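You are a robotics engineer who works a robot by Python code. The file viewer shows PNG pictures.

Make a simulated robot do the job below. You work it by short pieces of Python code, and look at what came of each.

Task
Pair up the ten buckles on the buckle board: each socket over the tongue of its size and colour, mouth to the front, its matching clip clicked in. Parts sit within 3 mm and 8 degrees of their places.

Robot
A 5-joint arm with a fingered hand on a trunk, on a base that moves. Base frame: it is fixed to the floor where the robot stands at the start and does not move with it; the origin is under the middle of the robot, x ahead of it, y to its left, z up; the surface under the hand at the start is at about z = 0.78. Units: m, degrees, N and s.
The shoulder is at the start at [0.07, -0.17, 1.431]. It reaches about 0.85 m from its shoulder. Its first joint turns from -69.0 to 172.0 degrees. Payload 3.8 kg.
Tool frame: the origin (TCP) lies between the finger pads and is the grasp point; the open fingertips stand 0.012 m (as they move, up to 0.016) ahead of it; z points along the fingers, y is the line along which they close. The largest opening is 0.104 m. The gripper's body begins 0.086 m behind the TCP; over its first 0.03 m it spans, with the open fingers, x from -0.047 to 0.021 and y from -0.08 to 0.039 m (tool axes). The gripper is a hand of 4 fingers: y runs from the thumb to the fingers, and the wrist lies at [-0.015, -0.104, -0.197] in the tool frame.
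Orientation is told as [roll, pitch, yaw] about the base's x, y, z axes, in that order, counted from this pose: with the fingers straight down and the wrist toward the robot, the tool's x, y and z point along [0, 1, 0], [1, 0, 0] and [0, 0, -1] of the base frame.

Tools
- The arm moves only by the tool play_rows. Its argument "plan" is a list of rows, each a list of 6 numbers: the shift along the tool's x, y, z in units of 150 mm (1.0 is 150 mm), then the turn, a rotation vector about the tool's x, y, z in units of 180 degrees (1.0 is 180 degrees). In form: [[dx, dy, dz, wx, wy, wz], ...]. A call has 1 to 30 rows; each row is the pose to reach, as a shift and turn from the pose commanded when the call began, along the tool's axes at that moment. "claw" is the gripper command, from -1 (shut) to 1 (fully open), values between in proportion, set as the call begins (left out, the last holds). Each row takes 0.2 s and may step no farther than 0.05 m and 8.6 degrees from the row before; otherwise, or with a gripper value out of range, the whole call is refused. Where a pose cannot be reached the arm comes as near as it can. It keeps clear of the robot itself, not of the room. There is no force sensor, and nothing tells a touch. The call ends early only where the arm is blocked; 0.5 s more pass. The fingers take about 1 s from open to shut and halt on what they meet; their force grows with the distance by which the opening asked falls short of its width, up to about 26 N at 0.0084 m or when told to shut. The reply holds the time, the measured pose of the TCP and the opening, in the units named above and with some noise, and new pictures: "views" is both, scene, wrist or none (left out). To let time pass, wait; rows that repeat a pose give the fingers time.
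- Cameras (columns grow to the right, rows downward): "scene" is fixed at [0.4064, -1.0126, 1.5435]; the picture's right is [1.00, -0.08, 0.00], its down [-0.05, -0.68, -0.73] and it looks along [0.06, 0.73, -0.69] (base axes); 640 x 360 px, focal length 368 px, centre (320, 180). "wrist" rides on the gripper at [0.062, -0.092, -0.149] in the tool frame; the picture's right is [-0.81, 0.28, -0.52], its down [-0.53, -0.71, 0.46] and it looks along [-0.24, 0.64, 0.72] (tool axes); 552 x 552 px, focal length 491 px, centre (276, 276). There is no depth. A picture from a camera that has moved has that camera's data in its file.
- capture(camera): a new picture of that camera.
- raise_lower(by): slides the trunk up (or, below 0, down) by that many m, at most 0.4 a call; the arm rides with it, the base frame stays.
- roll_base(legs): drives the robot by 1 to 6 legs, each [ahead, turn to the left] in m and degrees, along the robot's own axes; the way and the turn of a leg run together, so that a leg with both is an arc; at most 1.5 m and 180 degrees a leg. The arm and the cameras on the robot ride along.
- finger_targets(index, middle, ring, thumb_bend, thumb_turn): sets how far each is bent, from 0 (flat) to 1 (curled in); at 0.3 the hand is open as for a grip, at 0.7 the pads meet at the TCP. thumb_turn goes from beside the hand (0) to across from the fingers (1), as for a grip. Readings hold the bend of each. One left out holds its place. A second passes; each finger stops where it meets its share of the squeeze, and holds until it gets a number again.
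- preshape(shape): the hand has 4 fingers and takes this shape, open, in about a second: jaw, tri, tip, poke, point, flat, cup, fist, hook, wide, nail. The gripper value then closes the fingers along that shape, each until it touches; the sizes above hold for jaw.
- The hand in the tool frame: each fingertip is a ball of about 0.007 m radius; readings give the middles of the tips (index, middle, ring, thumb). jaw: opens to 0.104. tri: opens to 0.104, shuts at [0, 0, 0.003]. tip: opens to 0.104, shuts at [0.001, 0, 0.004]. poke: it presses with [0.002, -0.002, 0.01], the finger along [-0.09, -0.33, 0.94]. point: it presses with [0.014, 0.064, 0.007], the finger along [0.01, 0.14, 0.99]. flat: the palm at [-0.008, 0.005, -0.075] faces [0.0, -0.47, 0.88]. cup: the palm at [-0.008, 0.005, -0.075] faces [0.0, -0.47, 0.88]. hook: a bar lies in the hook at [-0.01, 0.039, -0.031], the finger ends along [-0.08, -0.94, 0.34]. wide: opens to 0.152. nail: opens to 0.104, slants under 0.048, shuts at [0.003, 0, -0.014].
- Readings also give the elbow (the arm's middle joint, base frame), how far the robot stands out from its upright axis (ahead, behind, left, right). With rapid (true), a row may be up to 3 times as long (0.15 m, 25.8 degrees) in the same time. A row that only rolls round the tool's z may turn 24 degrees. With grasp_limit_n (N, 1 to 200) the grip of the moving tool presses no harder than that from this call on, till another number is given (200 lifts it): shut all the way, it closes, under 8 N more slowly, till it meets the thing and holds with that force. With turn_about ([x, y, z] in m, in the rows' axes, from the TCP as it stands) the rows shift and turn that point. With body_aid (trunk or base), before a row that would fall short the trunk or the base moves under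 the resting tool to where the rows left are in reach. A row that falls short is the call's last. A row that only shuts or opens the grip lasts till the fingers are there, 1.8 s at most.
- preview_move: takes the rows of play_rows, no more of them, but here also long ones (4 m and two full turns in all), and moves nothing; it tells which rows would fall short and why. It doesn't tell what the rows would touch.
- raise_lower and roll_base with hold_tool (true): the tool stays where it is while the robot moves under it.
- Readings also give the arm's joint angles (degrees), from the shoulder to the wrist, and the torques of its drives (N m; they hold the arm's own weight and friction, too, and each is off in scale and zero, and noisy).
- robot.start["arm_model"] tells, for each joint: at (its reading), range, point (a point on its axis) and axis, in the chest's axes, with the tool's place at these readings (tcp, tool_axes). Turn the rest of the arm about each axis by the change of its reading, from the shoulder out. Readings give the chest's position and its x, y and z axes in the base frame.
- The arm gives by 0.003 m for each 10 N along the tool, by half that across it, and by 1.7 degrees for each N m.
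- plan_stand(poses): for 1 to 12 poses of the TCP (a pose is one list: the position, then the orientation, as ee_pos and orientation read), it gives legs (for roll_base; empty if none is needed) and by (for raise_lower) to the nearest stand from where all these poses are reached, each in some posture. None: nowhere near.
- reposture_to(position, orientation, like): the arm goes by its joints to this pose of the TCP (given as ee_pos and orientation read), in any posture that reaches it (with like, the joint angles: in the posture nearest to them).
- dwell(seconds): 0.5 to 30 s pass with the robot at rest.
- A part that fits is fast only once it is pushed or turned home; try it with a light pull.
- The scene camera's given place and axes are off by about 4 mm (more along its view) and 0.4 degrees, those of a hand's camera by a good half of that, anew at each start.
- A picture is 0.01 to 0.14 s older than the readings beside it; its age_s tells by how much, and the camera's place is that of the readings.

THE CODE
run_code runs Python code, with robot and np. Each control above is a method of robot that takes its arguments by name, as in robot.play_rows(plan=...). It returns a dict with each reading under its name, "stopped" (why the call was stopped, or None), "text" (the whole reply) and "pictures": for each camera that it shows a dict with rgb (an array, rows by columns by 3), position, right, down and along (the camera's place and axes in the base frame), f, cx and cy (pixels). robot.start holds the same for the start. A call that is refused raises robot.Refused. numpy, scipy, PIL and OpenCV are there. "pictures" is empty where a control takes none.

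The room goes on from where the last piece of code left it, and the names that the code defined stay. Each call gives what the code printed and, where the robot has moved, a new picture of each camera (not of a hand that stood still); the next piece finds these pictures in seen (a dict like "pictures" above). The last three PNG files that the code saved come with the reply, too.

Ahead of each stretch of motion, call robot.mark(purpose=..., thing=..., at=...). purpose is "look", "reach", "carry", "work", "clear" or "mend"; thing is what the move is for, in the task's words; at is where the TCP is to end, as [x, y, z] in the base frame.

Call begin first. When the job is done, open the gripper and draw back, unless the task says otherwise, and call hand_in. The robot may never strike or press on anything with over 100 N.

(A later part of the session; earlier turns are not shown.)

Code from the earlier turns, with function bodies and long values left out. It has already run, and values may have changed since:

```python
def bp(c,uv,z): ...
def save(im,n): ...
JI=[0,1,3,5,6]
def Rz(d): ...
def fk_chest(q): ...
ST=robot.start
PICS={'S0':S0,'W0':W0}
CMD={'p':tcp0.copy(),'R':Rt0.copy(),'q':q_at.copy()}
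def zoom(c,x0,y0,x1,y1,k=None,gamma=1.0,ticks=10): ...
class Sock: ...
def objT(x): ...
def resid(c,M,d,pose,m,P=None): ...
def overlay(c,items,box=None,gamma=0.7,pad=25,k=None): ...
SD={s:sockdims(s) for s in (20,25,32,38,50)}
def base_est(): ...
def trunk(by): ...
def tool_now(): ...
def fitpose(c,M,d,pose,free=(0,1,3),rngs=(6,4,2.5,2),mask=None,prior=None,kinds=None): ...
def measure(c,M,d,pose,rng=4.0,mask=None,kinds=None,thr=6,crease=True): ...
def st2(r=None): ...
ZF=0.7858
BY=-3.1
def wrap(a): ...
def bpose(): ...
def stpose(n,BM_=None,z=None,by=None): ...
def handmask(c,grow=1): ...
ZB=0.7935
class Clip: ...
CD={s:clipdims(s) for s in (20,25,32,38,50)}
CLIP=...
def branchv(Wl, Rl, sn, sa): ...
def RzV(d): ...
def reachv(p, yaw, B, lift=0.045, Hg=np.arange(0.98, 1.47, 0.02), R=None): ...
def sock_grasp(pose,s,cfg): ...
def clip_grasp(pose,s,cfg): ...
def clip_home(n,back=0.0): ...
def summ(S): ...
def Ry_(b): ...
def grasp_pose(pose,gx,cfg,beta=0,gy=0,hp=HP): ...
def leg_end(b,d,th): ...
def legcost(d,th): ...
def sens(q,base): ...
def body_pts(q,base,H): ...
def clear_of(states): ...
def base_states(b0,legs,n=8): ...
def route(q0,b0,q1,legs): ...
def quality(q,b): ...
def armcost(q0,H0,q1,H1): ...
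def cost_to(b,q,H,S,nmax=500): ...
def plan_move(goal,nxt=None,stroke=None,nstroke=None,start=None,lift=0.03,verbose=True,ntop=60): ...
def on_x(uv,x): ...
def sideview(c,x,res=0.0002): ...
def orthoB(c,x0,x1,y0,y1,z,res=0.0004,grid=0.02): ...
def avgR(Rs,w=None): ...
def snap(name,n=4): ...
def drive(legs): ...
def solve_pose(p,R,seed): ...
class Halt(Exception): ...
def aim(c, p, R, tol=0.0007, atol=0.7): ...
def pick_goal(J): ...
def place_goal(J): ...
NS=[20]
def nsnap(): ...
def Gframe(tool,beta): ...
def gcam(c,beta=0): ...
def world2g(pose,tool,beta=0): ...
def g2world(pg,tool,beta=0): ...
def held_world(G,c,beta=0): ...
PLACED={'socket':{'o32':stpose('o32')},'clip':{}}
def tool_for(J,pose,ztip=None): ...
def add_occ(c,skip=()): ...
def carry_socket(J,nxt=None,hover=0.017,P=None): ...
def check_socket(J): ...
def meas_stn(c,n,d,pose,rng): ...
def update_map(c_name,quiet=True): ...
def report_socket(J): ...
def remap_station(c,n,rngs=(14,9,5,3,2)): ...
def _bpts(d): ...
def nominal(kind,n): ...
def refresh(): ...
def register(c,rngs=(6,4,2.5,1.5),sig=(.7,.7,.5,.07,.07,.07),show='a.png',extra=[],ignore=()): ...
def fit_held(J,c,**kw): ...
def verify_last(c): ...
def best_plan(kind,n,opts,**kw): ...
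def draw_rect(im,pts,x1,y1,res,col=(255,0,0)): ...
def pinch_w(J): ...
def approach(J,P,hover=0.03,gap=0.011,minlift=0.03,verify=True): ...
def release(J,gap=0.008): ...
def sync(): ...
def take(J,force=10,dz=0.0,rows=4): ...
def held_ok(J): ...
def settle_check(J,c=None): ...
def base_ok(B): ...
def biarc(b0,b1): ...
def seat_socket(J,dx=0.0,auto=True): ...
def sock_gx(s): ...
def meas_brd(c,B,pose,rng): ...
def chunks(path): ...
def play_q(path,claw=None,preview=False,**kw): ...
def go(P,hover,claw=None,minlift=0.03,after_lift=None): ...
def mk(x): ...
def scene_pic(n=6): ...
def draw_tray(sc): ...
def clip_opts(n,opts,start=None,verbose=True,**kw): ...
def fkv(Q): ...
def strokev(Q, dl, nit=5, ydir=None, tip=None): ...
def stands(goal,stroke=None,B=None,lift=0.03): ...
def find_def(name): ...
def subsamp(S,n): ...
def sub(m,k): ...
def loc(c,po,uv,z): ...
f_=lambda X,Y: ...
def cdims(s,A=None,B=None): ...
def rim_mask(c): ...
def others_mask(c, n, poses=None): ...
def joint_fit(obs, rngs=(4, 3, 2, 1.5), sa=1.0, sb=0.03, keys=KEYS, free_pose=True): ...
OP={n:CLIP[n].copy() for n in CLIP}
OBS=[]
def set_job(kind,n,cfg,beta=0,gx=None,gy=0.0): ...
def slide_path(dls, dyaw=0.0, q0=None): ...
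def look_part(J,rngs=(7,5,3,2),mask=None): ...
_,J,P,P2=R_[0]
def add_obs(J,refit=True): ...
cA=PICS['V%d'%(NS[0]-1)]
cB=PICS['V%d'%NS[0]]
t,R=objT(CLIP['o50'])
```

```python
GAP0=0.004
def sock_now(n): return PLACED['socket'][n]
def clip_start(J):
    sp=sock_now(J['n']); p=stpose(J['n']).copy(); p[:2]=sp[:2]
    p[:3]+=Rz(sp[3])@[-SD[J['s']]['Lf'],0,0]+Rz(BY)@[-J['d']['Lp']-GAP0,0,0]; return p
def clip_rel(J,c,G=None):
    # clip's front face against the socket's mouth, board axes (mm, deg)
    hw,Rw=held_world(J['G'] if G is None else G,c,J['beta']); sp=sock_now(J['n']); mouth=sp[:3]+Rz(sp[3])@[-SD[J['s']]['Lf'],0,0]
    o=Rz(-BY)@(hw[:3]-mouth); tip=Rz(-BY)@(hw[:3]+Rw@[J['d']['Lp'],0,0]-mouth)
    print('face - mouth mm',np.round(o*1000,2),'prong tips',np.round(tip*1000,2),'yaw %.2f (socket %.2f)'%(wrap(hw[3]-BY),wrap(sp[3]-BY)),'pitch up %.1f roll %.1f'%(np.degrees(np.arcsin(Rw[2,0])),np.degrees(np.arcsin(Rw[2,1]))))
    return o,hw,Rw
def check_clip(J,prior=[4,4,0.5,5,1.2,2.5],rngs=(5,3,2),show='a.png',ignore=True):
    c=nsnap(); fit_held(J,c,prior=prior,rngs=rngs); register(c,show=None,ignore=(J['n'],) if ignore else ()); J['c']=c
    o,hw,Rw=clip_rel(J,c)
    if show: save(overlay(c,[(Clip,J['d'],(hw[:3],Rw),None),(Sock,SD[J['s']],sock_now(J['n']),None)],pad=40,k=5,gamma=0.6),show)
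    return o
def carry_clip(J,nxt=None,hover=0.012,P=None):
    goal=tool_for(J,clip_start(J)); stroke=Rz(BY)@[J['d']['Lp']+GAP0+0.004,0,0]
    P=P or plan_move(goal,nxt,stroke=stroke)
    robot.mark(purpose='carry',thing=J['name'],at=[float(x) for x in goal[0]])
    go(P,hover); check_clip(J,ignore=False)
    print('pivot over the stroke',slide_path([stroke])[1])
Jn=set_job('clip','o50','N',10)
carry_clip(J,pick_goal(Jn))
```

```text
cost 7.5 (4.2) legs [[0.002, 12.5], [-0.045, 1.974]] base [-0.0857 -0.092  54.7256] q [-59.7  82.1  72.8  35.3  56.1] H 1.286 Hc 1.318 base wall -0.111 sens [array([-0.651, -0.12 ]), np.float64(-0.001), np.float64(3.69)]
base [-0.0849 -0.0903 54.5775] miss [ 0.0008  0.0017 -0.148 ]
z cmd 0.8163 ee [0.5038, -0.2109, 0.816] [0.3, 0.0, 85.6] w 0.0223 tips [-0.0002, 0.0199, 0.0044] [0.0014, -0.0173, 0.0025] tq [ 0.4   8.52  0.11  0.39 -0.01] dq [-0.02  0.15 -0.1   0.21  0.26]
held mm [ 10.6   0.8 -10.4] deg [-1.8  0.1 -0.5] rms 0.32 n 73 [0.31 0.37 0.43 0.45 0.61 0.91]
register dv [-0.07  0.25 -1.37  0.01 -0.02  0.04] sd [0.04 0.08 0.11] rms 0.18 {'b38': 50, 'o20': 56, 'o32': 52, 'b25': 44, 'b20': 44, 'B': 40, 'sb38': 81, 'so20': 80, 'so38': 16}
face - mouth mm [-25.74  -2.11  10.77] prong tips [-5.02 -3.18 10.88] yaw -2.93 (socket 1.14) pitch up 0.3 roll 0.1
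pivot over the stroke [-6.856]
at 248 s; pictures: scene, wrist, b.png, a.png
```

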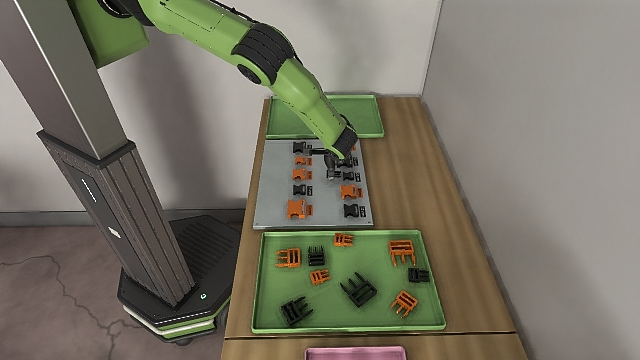

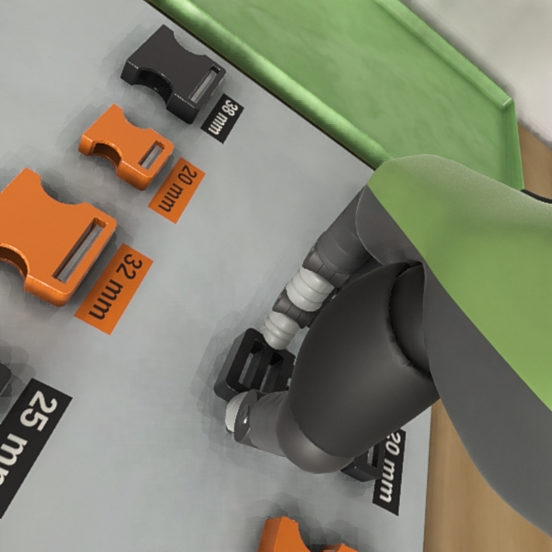

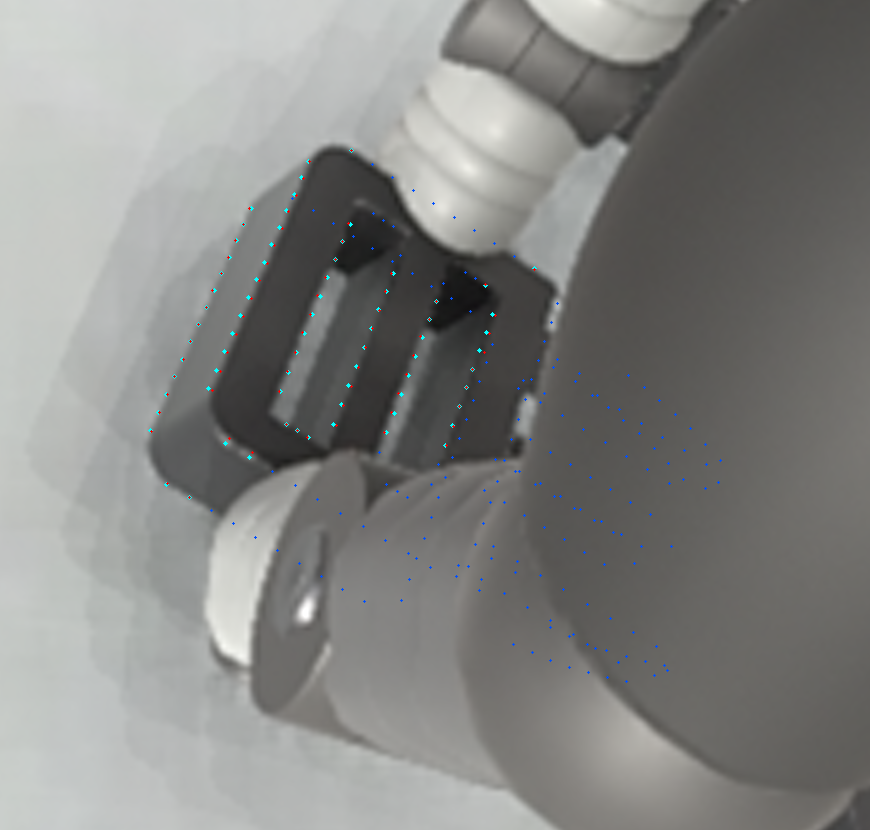

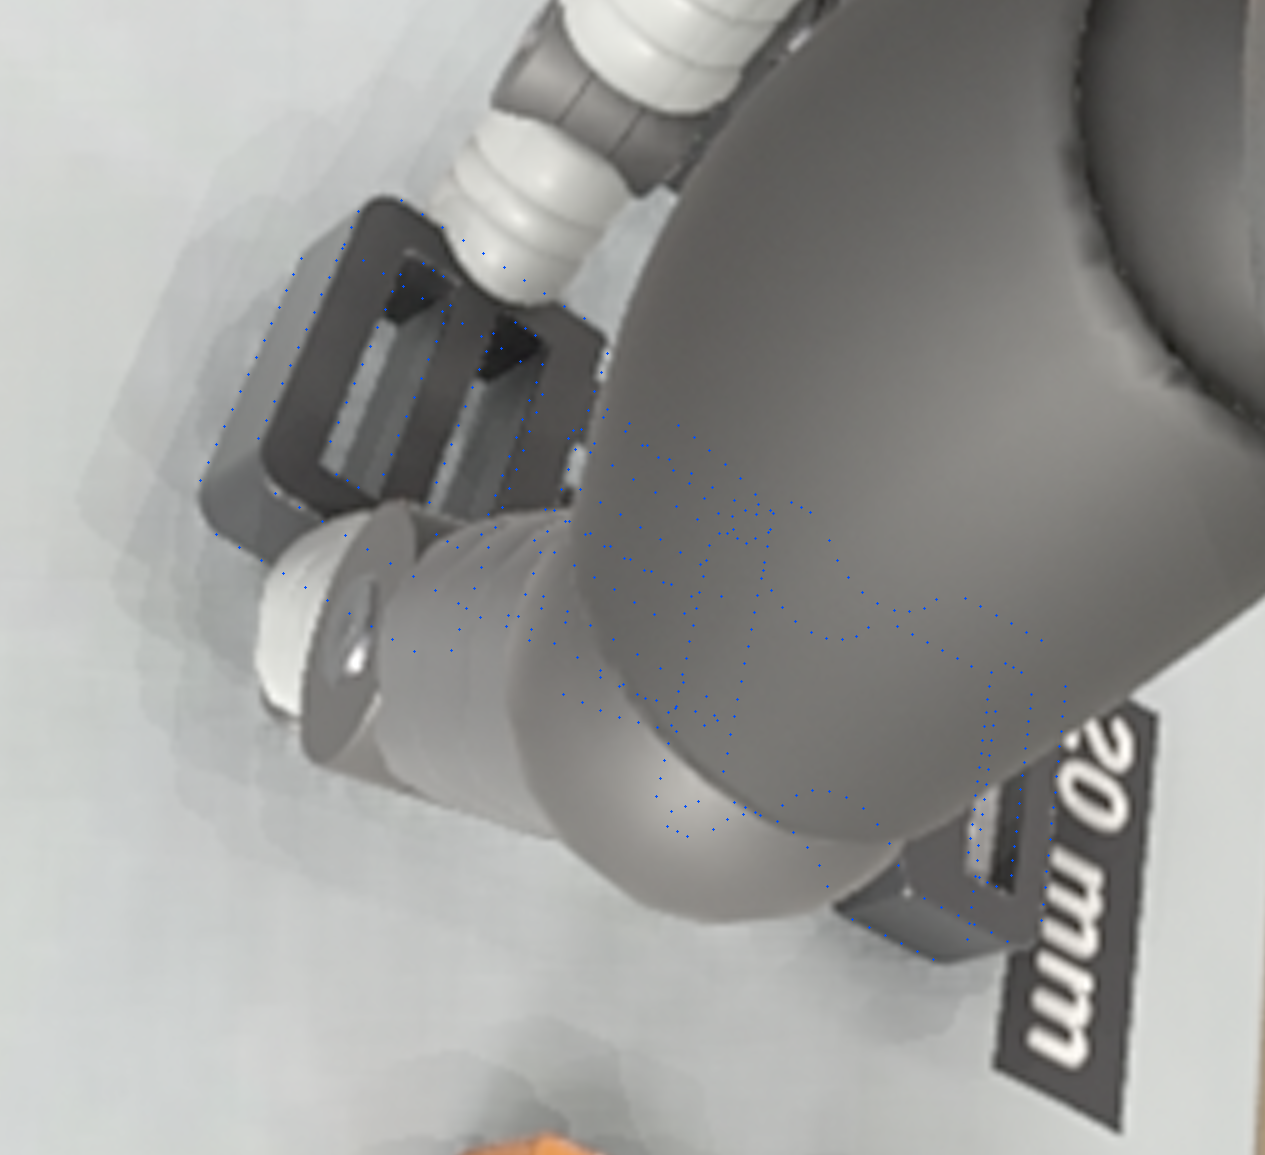

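```python
def set_down(J,press=0.0002):
    c=J['c']; hw,_=held_world(J['G'],c,J['beta']); pt,Rt=c['toolfit']; tp=clip_start(J); yaw=BY+0.5*wrap(sock_now(J['n'])[3]-BY)
    dR=Rz(wrap(yaw-hw[3])); p=tp[:3]+dR@(pt-hw[:3]); p[2]=ZB-0.5*(J['G'][2]+J['G_pick'][2])-press
    if J['beta']: p[2]=pt[2]-(hw[2]-ZB)-0.5*(J['G_pick'][2]-J['G'][2])-press
    by=aim(c,p,dR@Rt,tol=0.0005,atol=0.8); trunk(by); st2()
    return check_clip(J,prior=[4,4,0.5,5,2,5])
o=set_down(J)
```

```text
aim: shift mm [  1.131    1.4042 -10.9862] yaw 3.50 tilt [ 0. -0.]
z cmd 0.8053 ee [0.506, -0.2086, 0.8043] [-0.2, -0.1, 88.9] w 0.0224 tips [-0.0002, 0.0199, 0.0044] [-0.0013, -0.0173, 0.0026] tq [0.49 8.57 0.1  0.45 0.  ] dq [ 0.21 -0.13  0.07 -0.28  0.01]
held mm [ 11.7   1.6 -10.2] deg [ 2.4 -0.1 -0.6] rms 0.45 n 75 [0.28 0.37 0.43 0.48 0.7  0.85]
register dv [-0.23 -0.08  0.21  0.05 -0.02  0.07] sd [0.04 0.08 0.1 ] rms 0.18 {'b38': 47, 'o20': 53, 'o32': 50, 'b25': 38, 'b20': 48, 'B': 30, 'sb38': 90, 'so20': 92, 'so38': 14}
face - mouth mm [-23.54   1.22   0.58] prong tips [-2.85  2.89  0.86] yaw 4.61 (socket 1.14) pitch up 0.8 roll -0.0
at 250 s; pictures: scene, wrist, b.png, a.png
```

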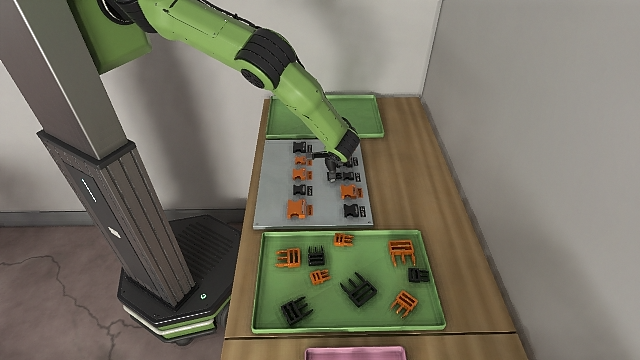

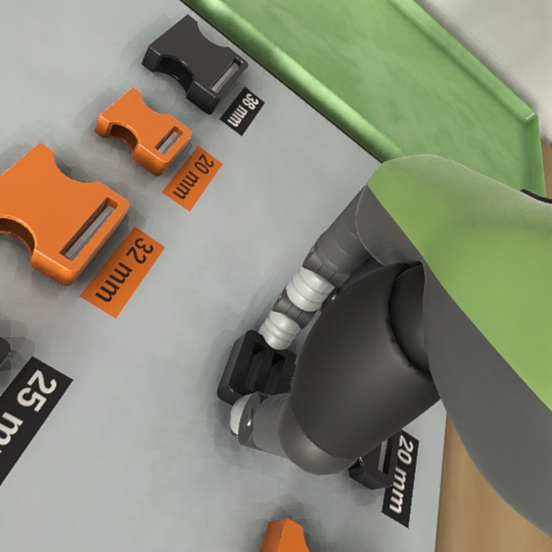

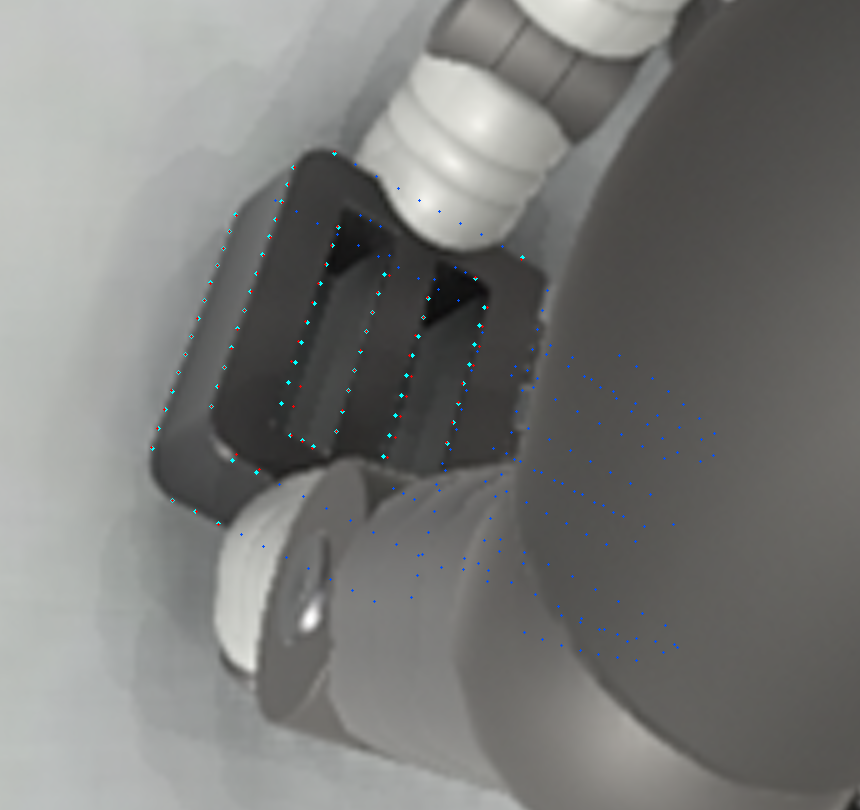

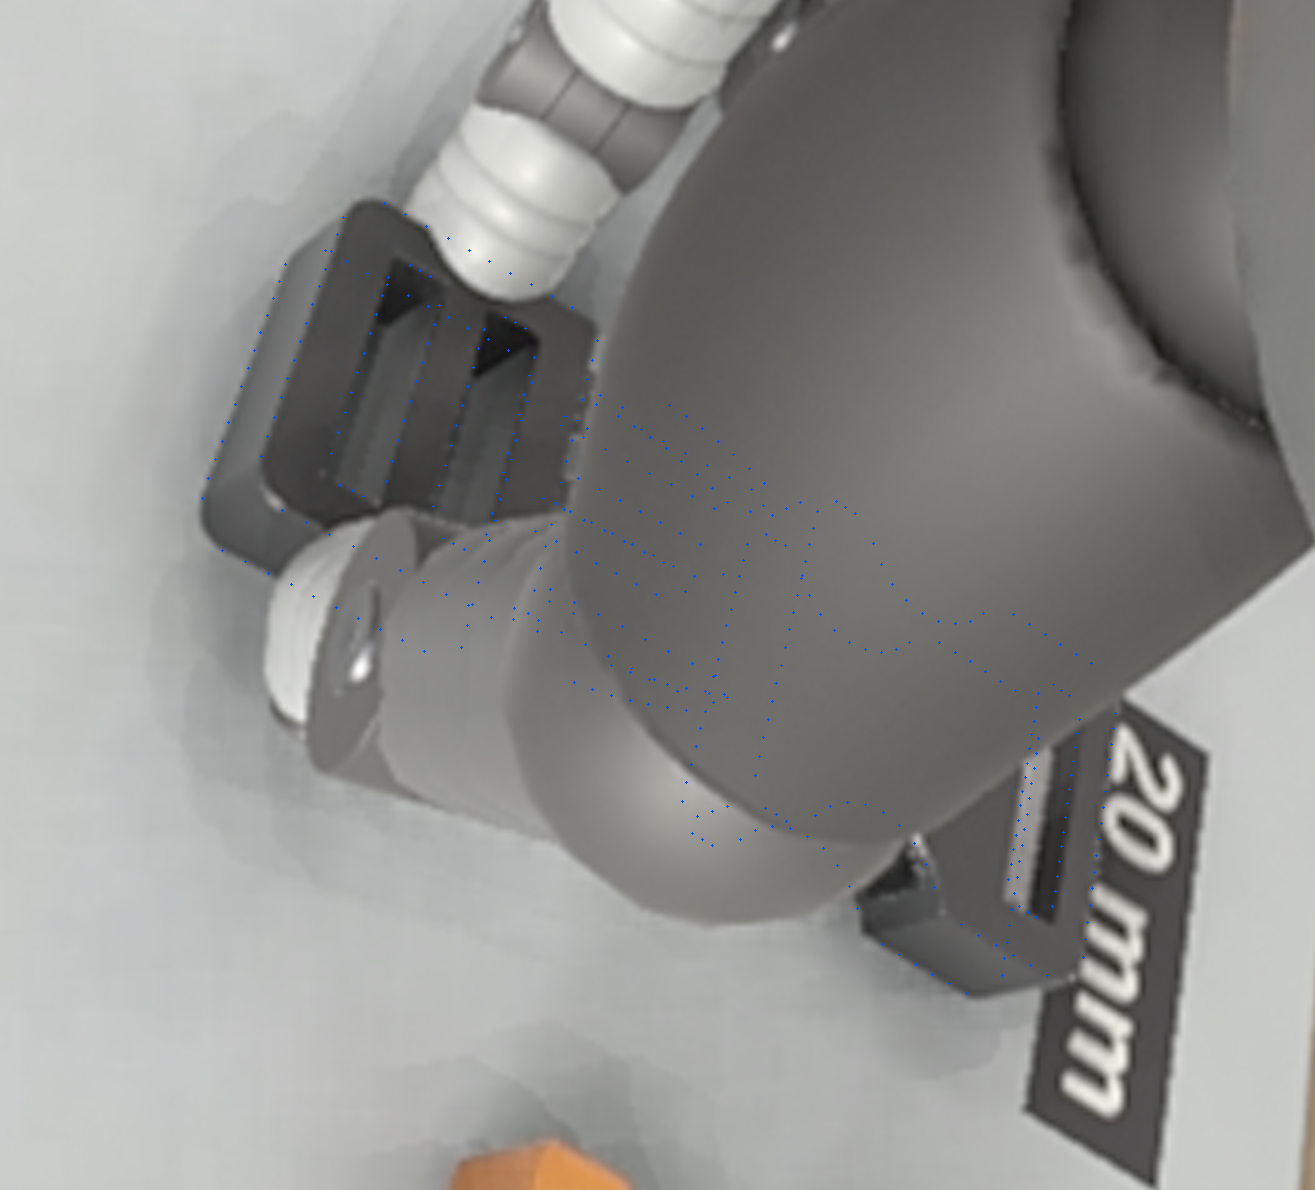

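```python
ux=Rz(BY)@[1,0,0]; uy=Rz(BY)@[0,1,0]; uz=np.array([0,0,1.])
def mark_work(J,dx):
    p=tool_now()[0]+ux*dx; robot.mark(purpose='work',thing=J['name'],at=[float(x) for x in p])
mark_work(J,0.027)
xs=np.array([0.0005,0.0015,0.0035,0.0065,0.0095])
Q,db=slide_path([ux*x-uy*0.0003 for x in xs],dyaw=[-2,-3.2,-3.2,-3.2,-3.2]); print(db)
r=play_q(Q); st2()
o=check_clip(J,prior=[4,4,0.5,5,2,8])
```

```text
[ 0.9154  1.2969  0.8441  0.158  -0.5363]
z cmd 0.8053 ee [0.5158, -0.2095, 0.8048] [-0.4, -0.1, 86.1] w 0.0223 tips [-0.0002, 0.0199, 0.0044] [-0.0013, -0.0173, 0.0026] tq [ 0.95  8.85 -0.32  0.42 -0.04] dq [ 0.04  0.07 -0.12  0.39  0.06]
held mm [ 11.4   1.3 -10.2] deg [ 1.5 -0.1 -0.5] rms 0.35 n 75 [0.28 0.36 0.43 0.48 0.69 0.86]
register dv [-0.59 -0.27 -1.07 -0.02 -0.04  0.05] sd [0.04 0.08 0.1 ] rms 0.17 {'b38': 48, 'o20': 55, 'o32': 48, 'b25': 26, 'b20': 39, 'B': 38, 'so25': 18, 'sb38': 81, 'so20': 92, 'so38': 26}
face - mouth mm [-14.52  -0.45   0.27] prong tips [ 6.23 -0.13  0.61] yaw 0.88 (socket 1.14) pitch up 0.9 roll 0.0
at 251 s; pictures: scene, wrist, b.png, a.png
```

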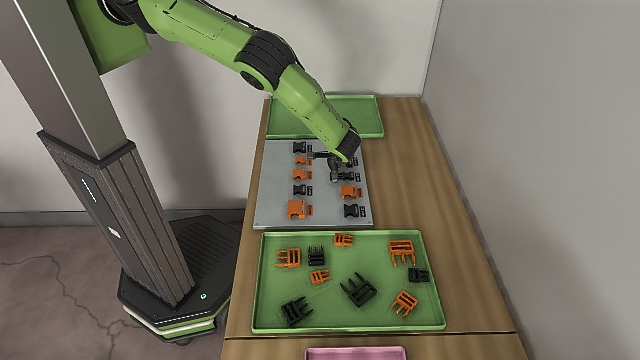

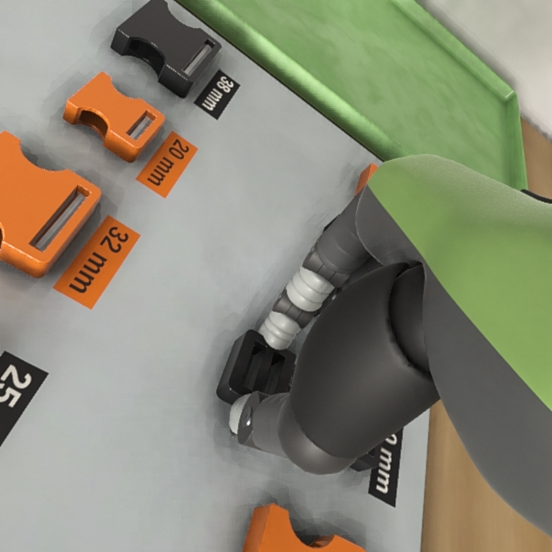

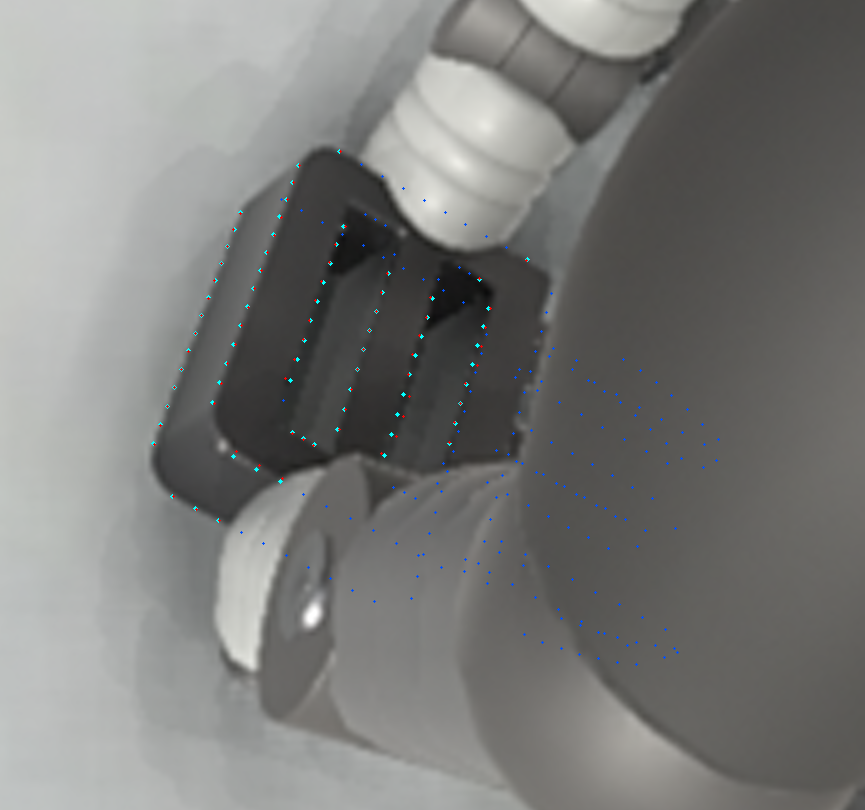

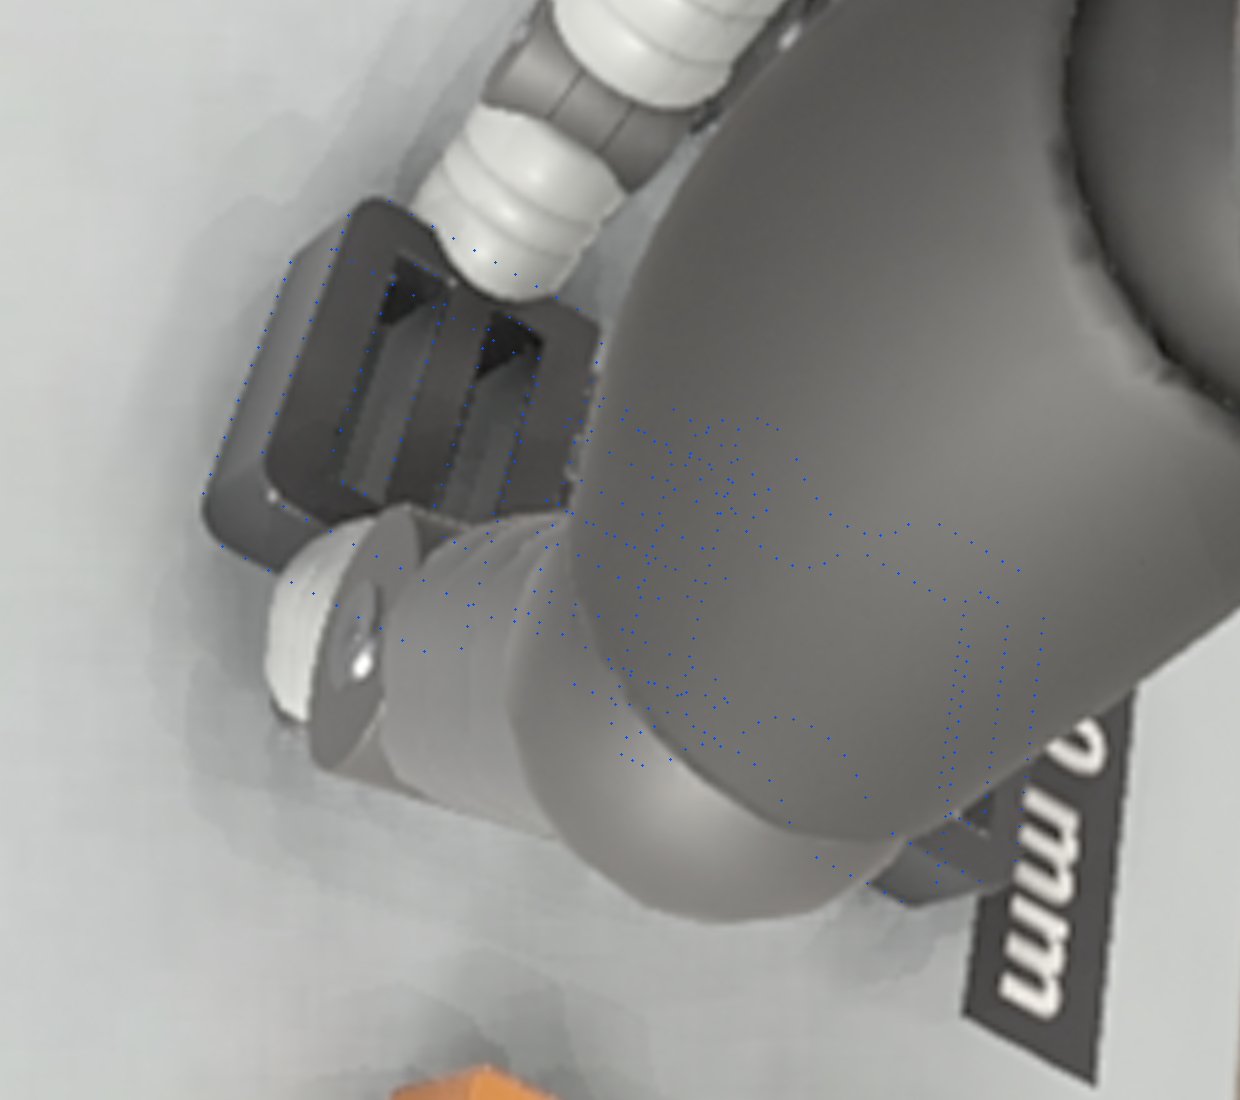

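```python
xs=np.array([0.003,0.007,0.011,0.014,0.016,0.0175])
Q,db=slide_path([ux*x+uy*0.0002 for x in xs]); print(db)
r=play_q(Q); st2()
o=check_clip(J,prior=[4,4,0.5,5,2,8])
```

```text
[-0.7133 -1.664  -2.63   -3.3648 -3.8596 -4.2333]
z cmd 0.8053 ee [0.5303, -0.2094, 0.8041] [-4.5, -0.4, 86.2] w 0.0224 tips [0.0013, 0.0193, 0.0039] [0.0005, -0.0167, 0.0031] tq [ 0.85 10.12 -1.37 -0.26 -0.07] dq [ 0.16 -0.15 -0.09  0.55 -0.05]
held mm [  9.5   0.7 -10.5] deg [-0.2  0.5  3.4] rms 0.35 n 75 [0.26 0.35 0.42 0.46 0.72 0.76]
register dv [-0.18  0.18 -0.63 -0.03 -0.07  0.07] sd [0.06 0.1  0.12] rms 0.14 {'b38': 47, 'o20': 52, 'o32': 50, 'b20': 25, 'B': 32, 'sb50': 29, 'so25': 50, 'sb38': 51, 'so20': 94, 'so38': 30}
face - mouth mm [-0.48  0.28  0.71] prong tips [20.26  0.01  1.14] yaw -0.75 (socket 1.14) pitch up 1.2 roll 0.9
at 252 s; pictures: scene, wrist, b.png, a.png
```

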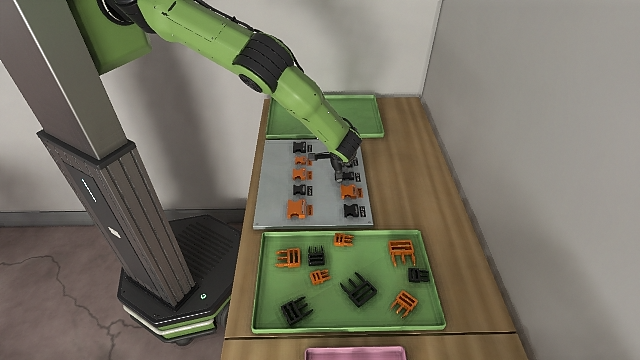

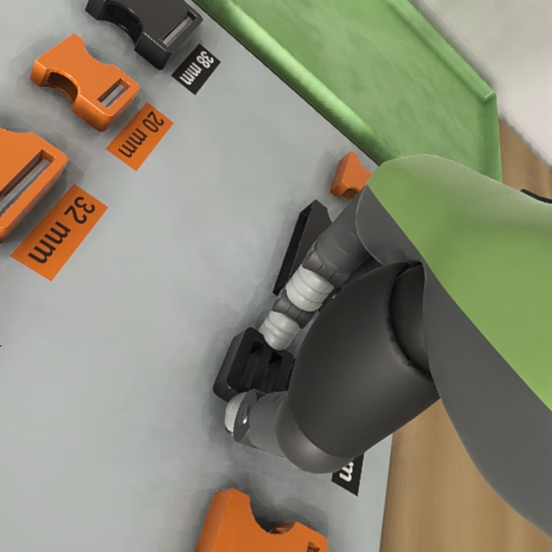

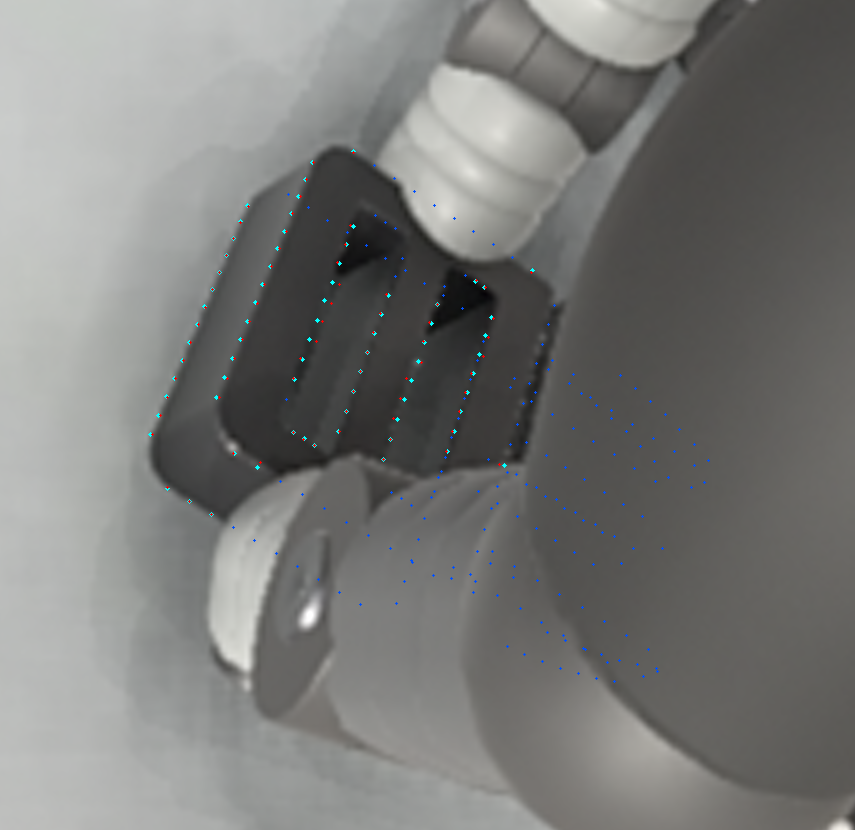

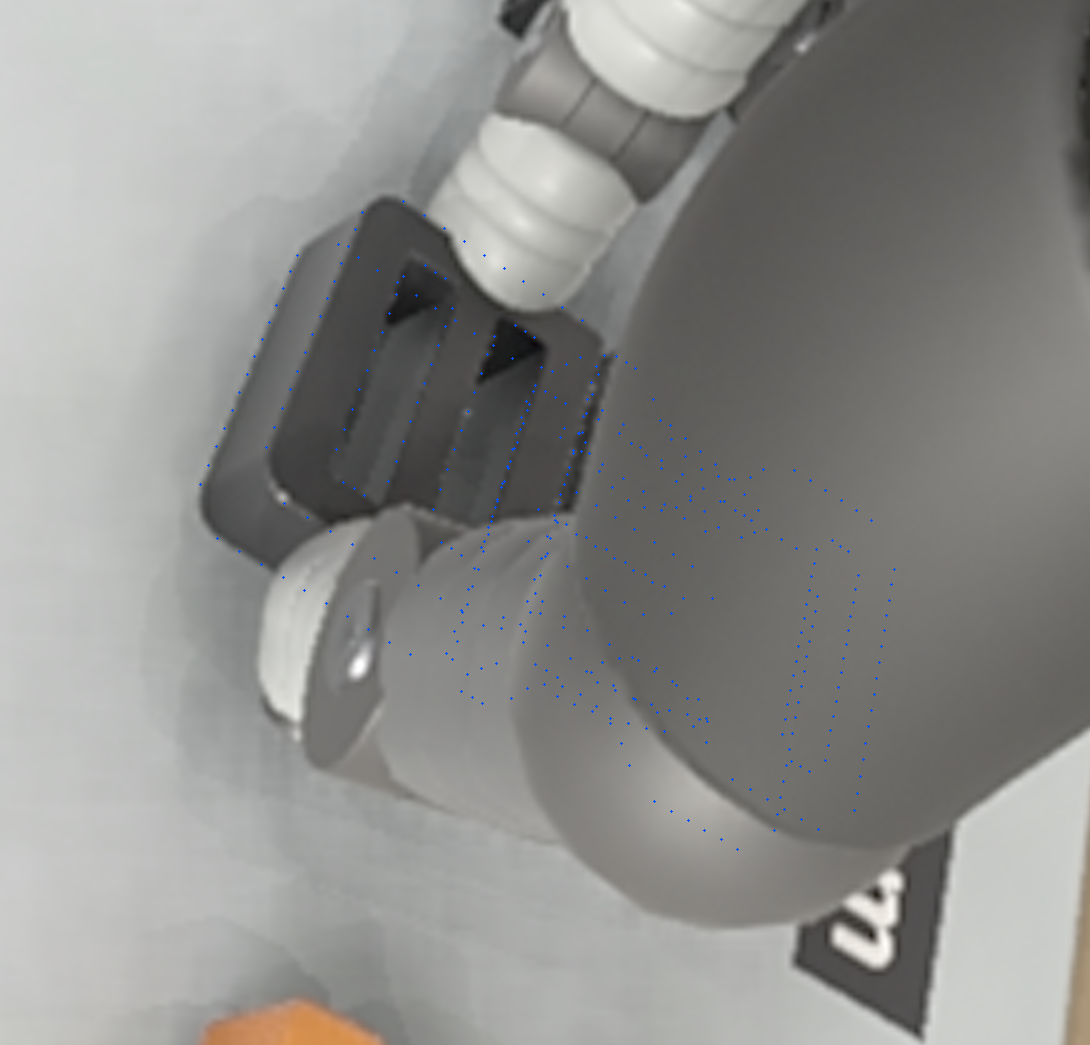

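```python
def tq(r=None): return np.array((r or ST)['joint torques'])[JI]
def force(t0,t1=None):
    pc,Rc,pts,axs=fk_chest(CMD['q']); Jm=np.cross(axs,pc-pts); w=1/np.array([1.0,1.0,0.5,0.15,0.05])
    F=np.linalg.lstsq(Jm*w[:,None],((tq() if t1 is None else t1)-t0)*w,rcond=None)[0]
    return np.round(Rz(base_est()[2]-BY)@F,1)
T0=tq(PICS['V%d'%(NS[0]-1)]['st']); print('force',force(T0))
def gapview(c,name='c.png'):
    im,_=zoom(c,235,315,325,425,k=9,gamma=0.5,ticks=0); save(im,name)
Q,db=slide_path([ux*x for x in (0.002,0.004)]); r=play_q(Q); st2(); print('force',force(T0))
o=check_clip(J,prior=[4,4,0.5,5,2,8],show=None); gapview(J['c'])
```

```text
force [ 2.4 -1.  -0.2]
z cmd 0.8053 ee [0.5316, -0.2098, 0.8045] [-5.5, -0.1, 86.2] w 0.0226 tips [0.0013, 0.0193, 0.0039] [0.0017, -0.0182, 0.003] tq [ 2.81 11.34 -3.56 -1.49 -0.3 ] dq [-0.08 -0.01  0.25  0.22  0.08]
force [ 9.  -0.7 -1.4]
held mm [  7.9   0.4 -10.6] deg [-0.6 -0.4  5.1] rms 0.35 n 81 [0.23 0.3  0.41 0.4  0.67 0.63]
register dv [ 0.15  0.42  0.05  0.   -0.06 -0.  ] sd [0.06 0.1  0.12] rms 0.14 {'b38': 47, 'o20': 52, 'o32': 50, 'b20': 23, 'B': 29, 'sb50': 36, 'so25': 54, 'sb38': 49, 'so20': 94, 'so38': 30}
face - mouth mm [0.17 0.24 1.13] prong tips [20.92 -0.18  1.25] yaw -1.14 (socket 1.14) pitch up 0.3 roll -0.1
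at 253 s; pictures: scene, wrist, b.png, c.png
```

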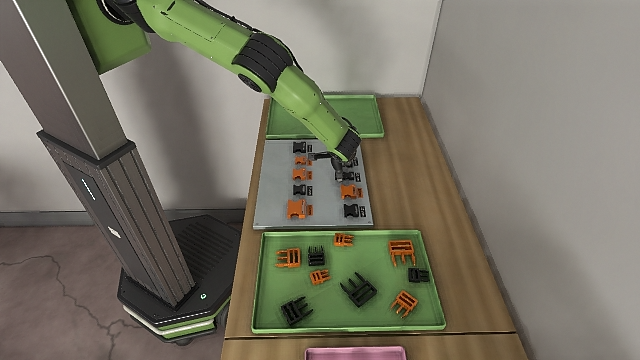

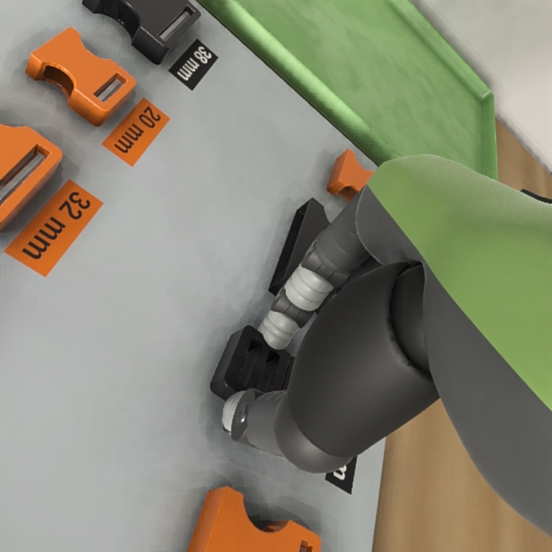

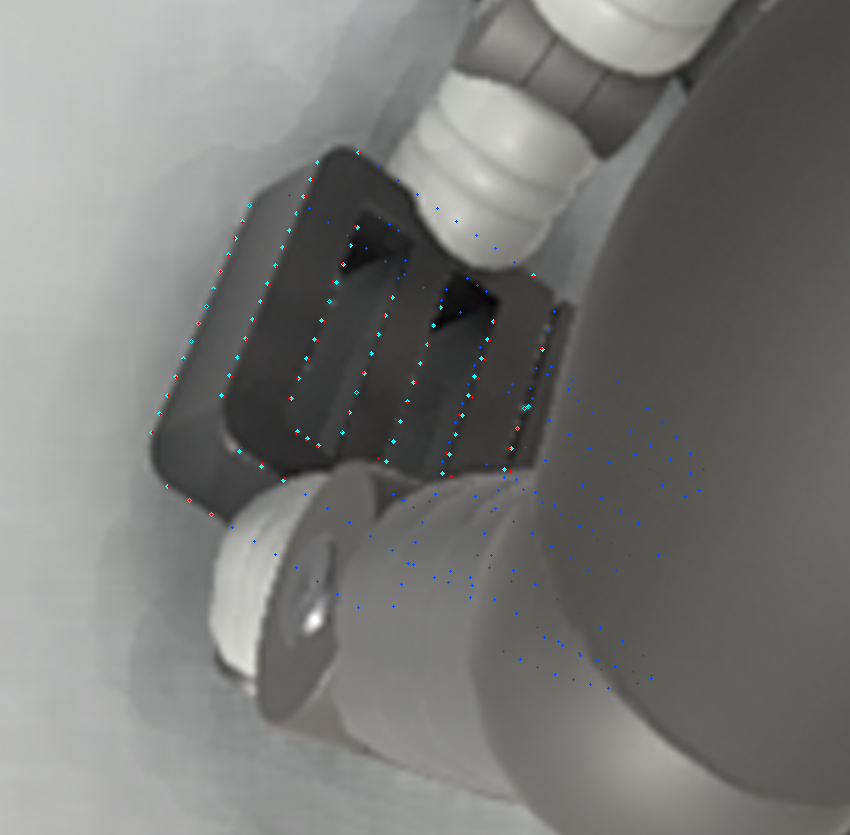

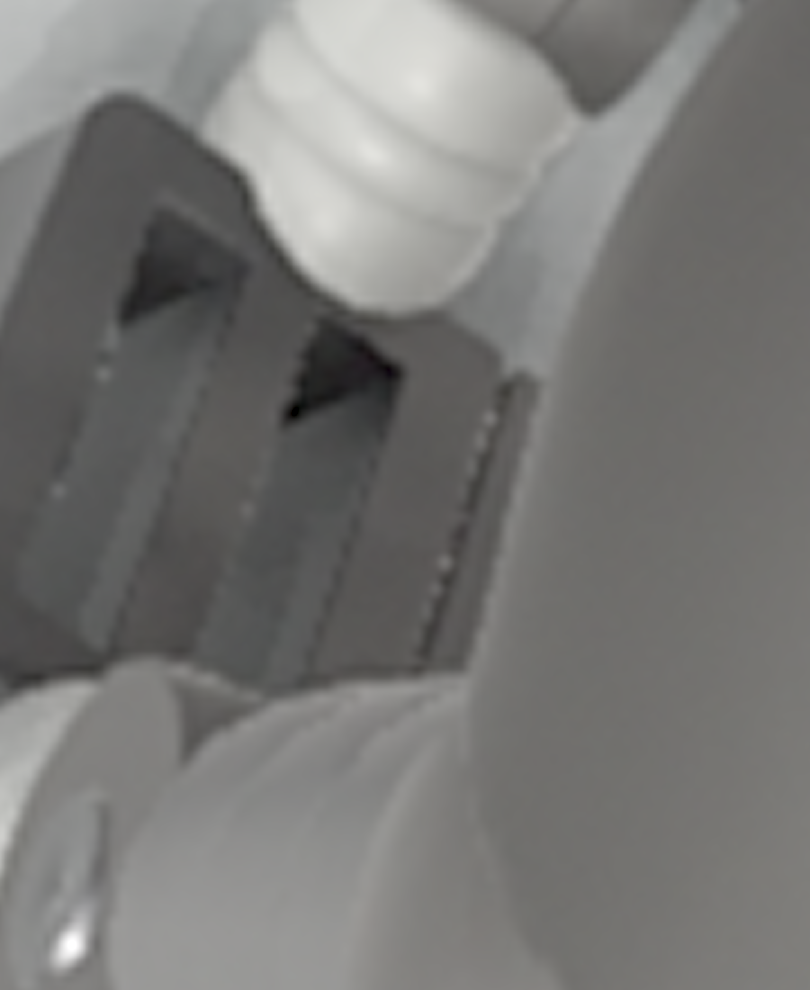

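```python
mark_work(J,-0.0115)
Q,db=slide_path([-ux*x for x in (0.004,0.008,0.0115)]); r=play_q(Q); st2(); print('force',force(T0))
o=check_clip(J,prior=[4,4,0.5,5,2,8],rngs=(8,5,3,2),show=None); gapview(J['c'])
```

```text
z cmd 0.8053 ee [0.5278, -0.21, 0.8038] [-3.1, 0.0, 86.1] w 0.0221 tips [0.0002, 0.0196, 0.0033] [-0.0012, -0.0166, 0.0026] tq [-1.07  8.16  1.12  1.08  0.17] dq [ 0.15 -0.06 -0.06 -0.17 -0.25]
force [-4.8 -1.1 -0.1]
held mm [  7.9   2.5 -10.6] deg [ 5.2 -1.2 -0.2] rms 0.65 n 63 [0.37 0.49 0.46 0.66 0.96 1.19]
register dv [ 0.38  0.02 -0.35 -0.01 -0.08  0.02] sd [0.06 0.1  0.12] rms 0.15 {'b38': 47, 'o20': 55, 'o32': 50, 'b25': 3, 'b20': 25, 'B': 33, 'sb50': 25, 'so25': 48, 'sb38': 60, 'so20': 94, 'so38': 30}
face - mouth mm [-5.    0.97  0.15] prong tips [15.65  2.6   1.4 ] yaw 4.52 (socket 1.14) pitch up 3.4 roll -1.5
at 254 s; pictures: scene, wrist, b.png, c.png
```

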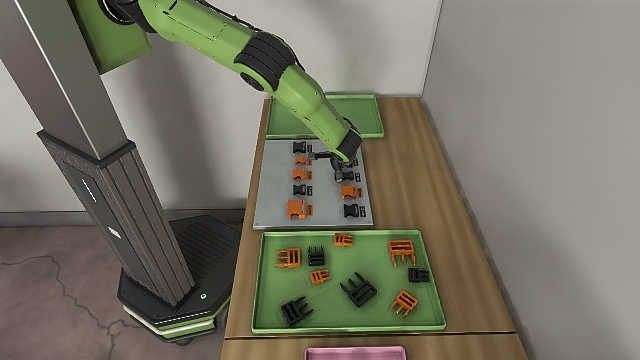

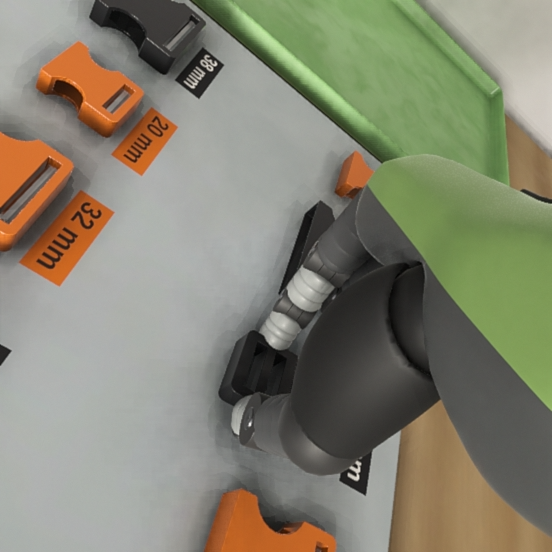

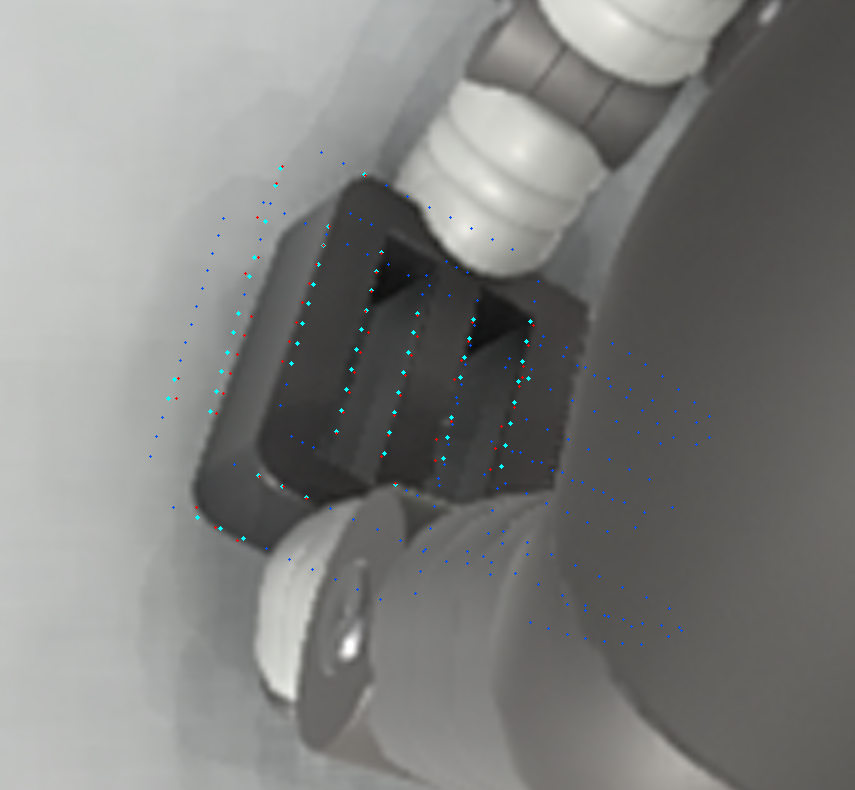

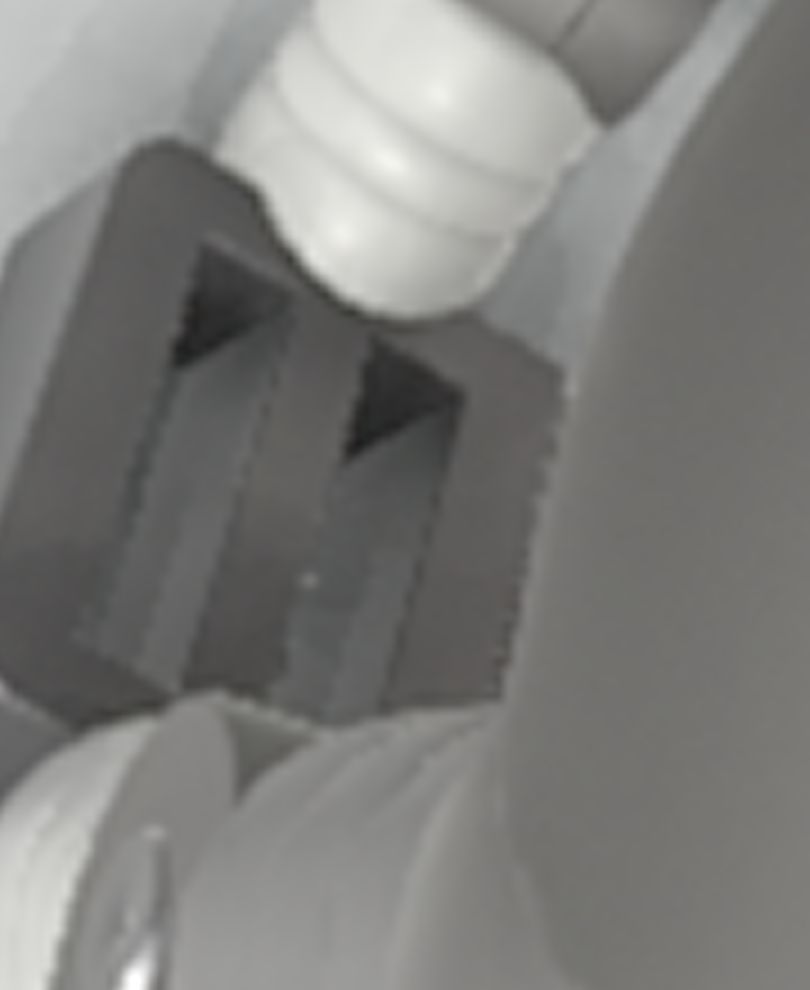

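```python
def score(c,M,d,po,mask):
    m=measure(c,M,d,po,rng=2.0,mask=mask); e=np.abs(resid(c,M,d,po,m)/m['w']); return float((m['w']*np.exp(-0.5*(e/0.6)**2)).sum())
def fit_flat(J,c,xs=(1,-0.5,-2,-3.5,-5),show='b.png',zs=0.0):
    # the clip lying on the board near its home
    mk_=handmask(c); R_=[]; h=clip_home(J['n'])
    for x in xs:
        p0=np.r_[h[:3]+ux*x/1000+uz*zs,h[3],0,0]; p,m=fitpose(c,Clip,J['d'],p0,free=(0,1,3),rngs=(4,3,2),mask=mk_)
        R_.append((score(c,Clip,J['d'],p,mk_),p))
    s_,p=max(R_,key=lambda t:t[0]); p,m=fitpose(c,Clip,J['d'],p,free=(0,1,2,3,4,5),rngs=(2.5,2),mask=mk_,prior=[4,4,0.3,5,1,1.5])
    o=Rz(-BY)@(p[:3]-h[:3])*1000; print('clip - home mm',np.round(o,2),'yaw %.1f tilt'%wrap(p[3]-BY),np.round(p[4:],1),'rms %.2f n %d'%(m['rms'],m['n']),'scores',[round(t[0]) for t in R_])
    if show: save(overlay(c,[(Clip,J['d'],p,m),(Sock,SD[J['s']],sock_now(J['n']),None)],pad=25,k=5,gamma=0.55),show)
    return o,p
for k in (NS[0]-2,NS[0]-1,NS[0]): fit_flat(J,PICS['V%d'%k])
```

```text
clip - home mm [-0.01  0.21 -0.03] yaw -0.5 tilt [ 0.7 -0.5] rms 0.39 n 75 scores [36, 36, 36, 23, 23]
clip - home mm [0.92 0.45 0.11] yaw -1.0 tilt [ 0.1 -0.3] rms 0.35 n 83 scores [43, 42, 27, 28, 31]
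clip - home mm [-0.39 -0.08  0.04] yaw 1.9 tilt [ 0.3 -1.9] rms 0.35 n 74 scores [35, 35, 35, 20, 22]
at 254 s; pictures: b.png
```

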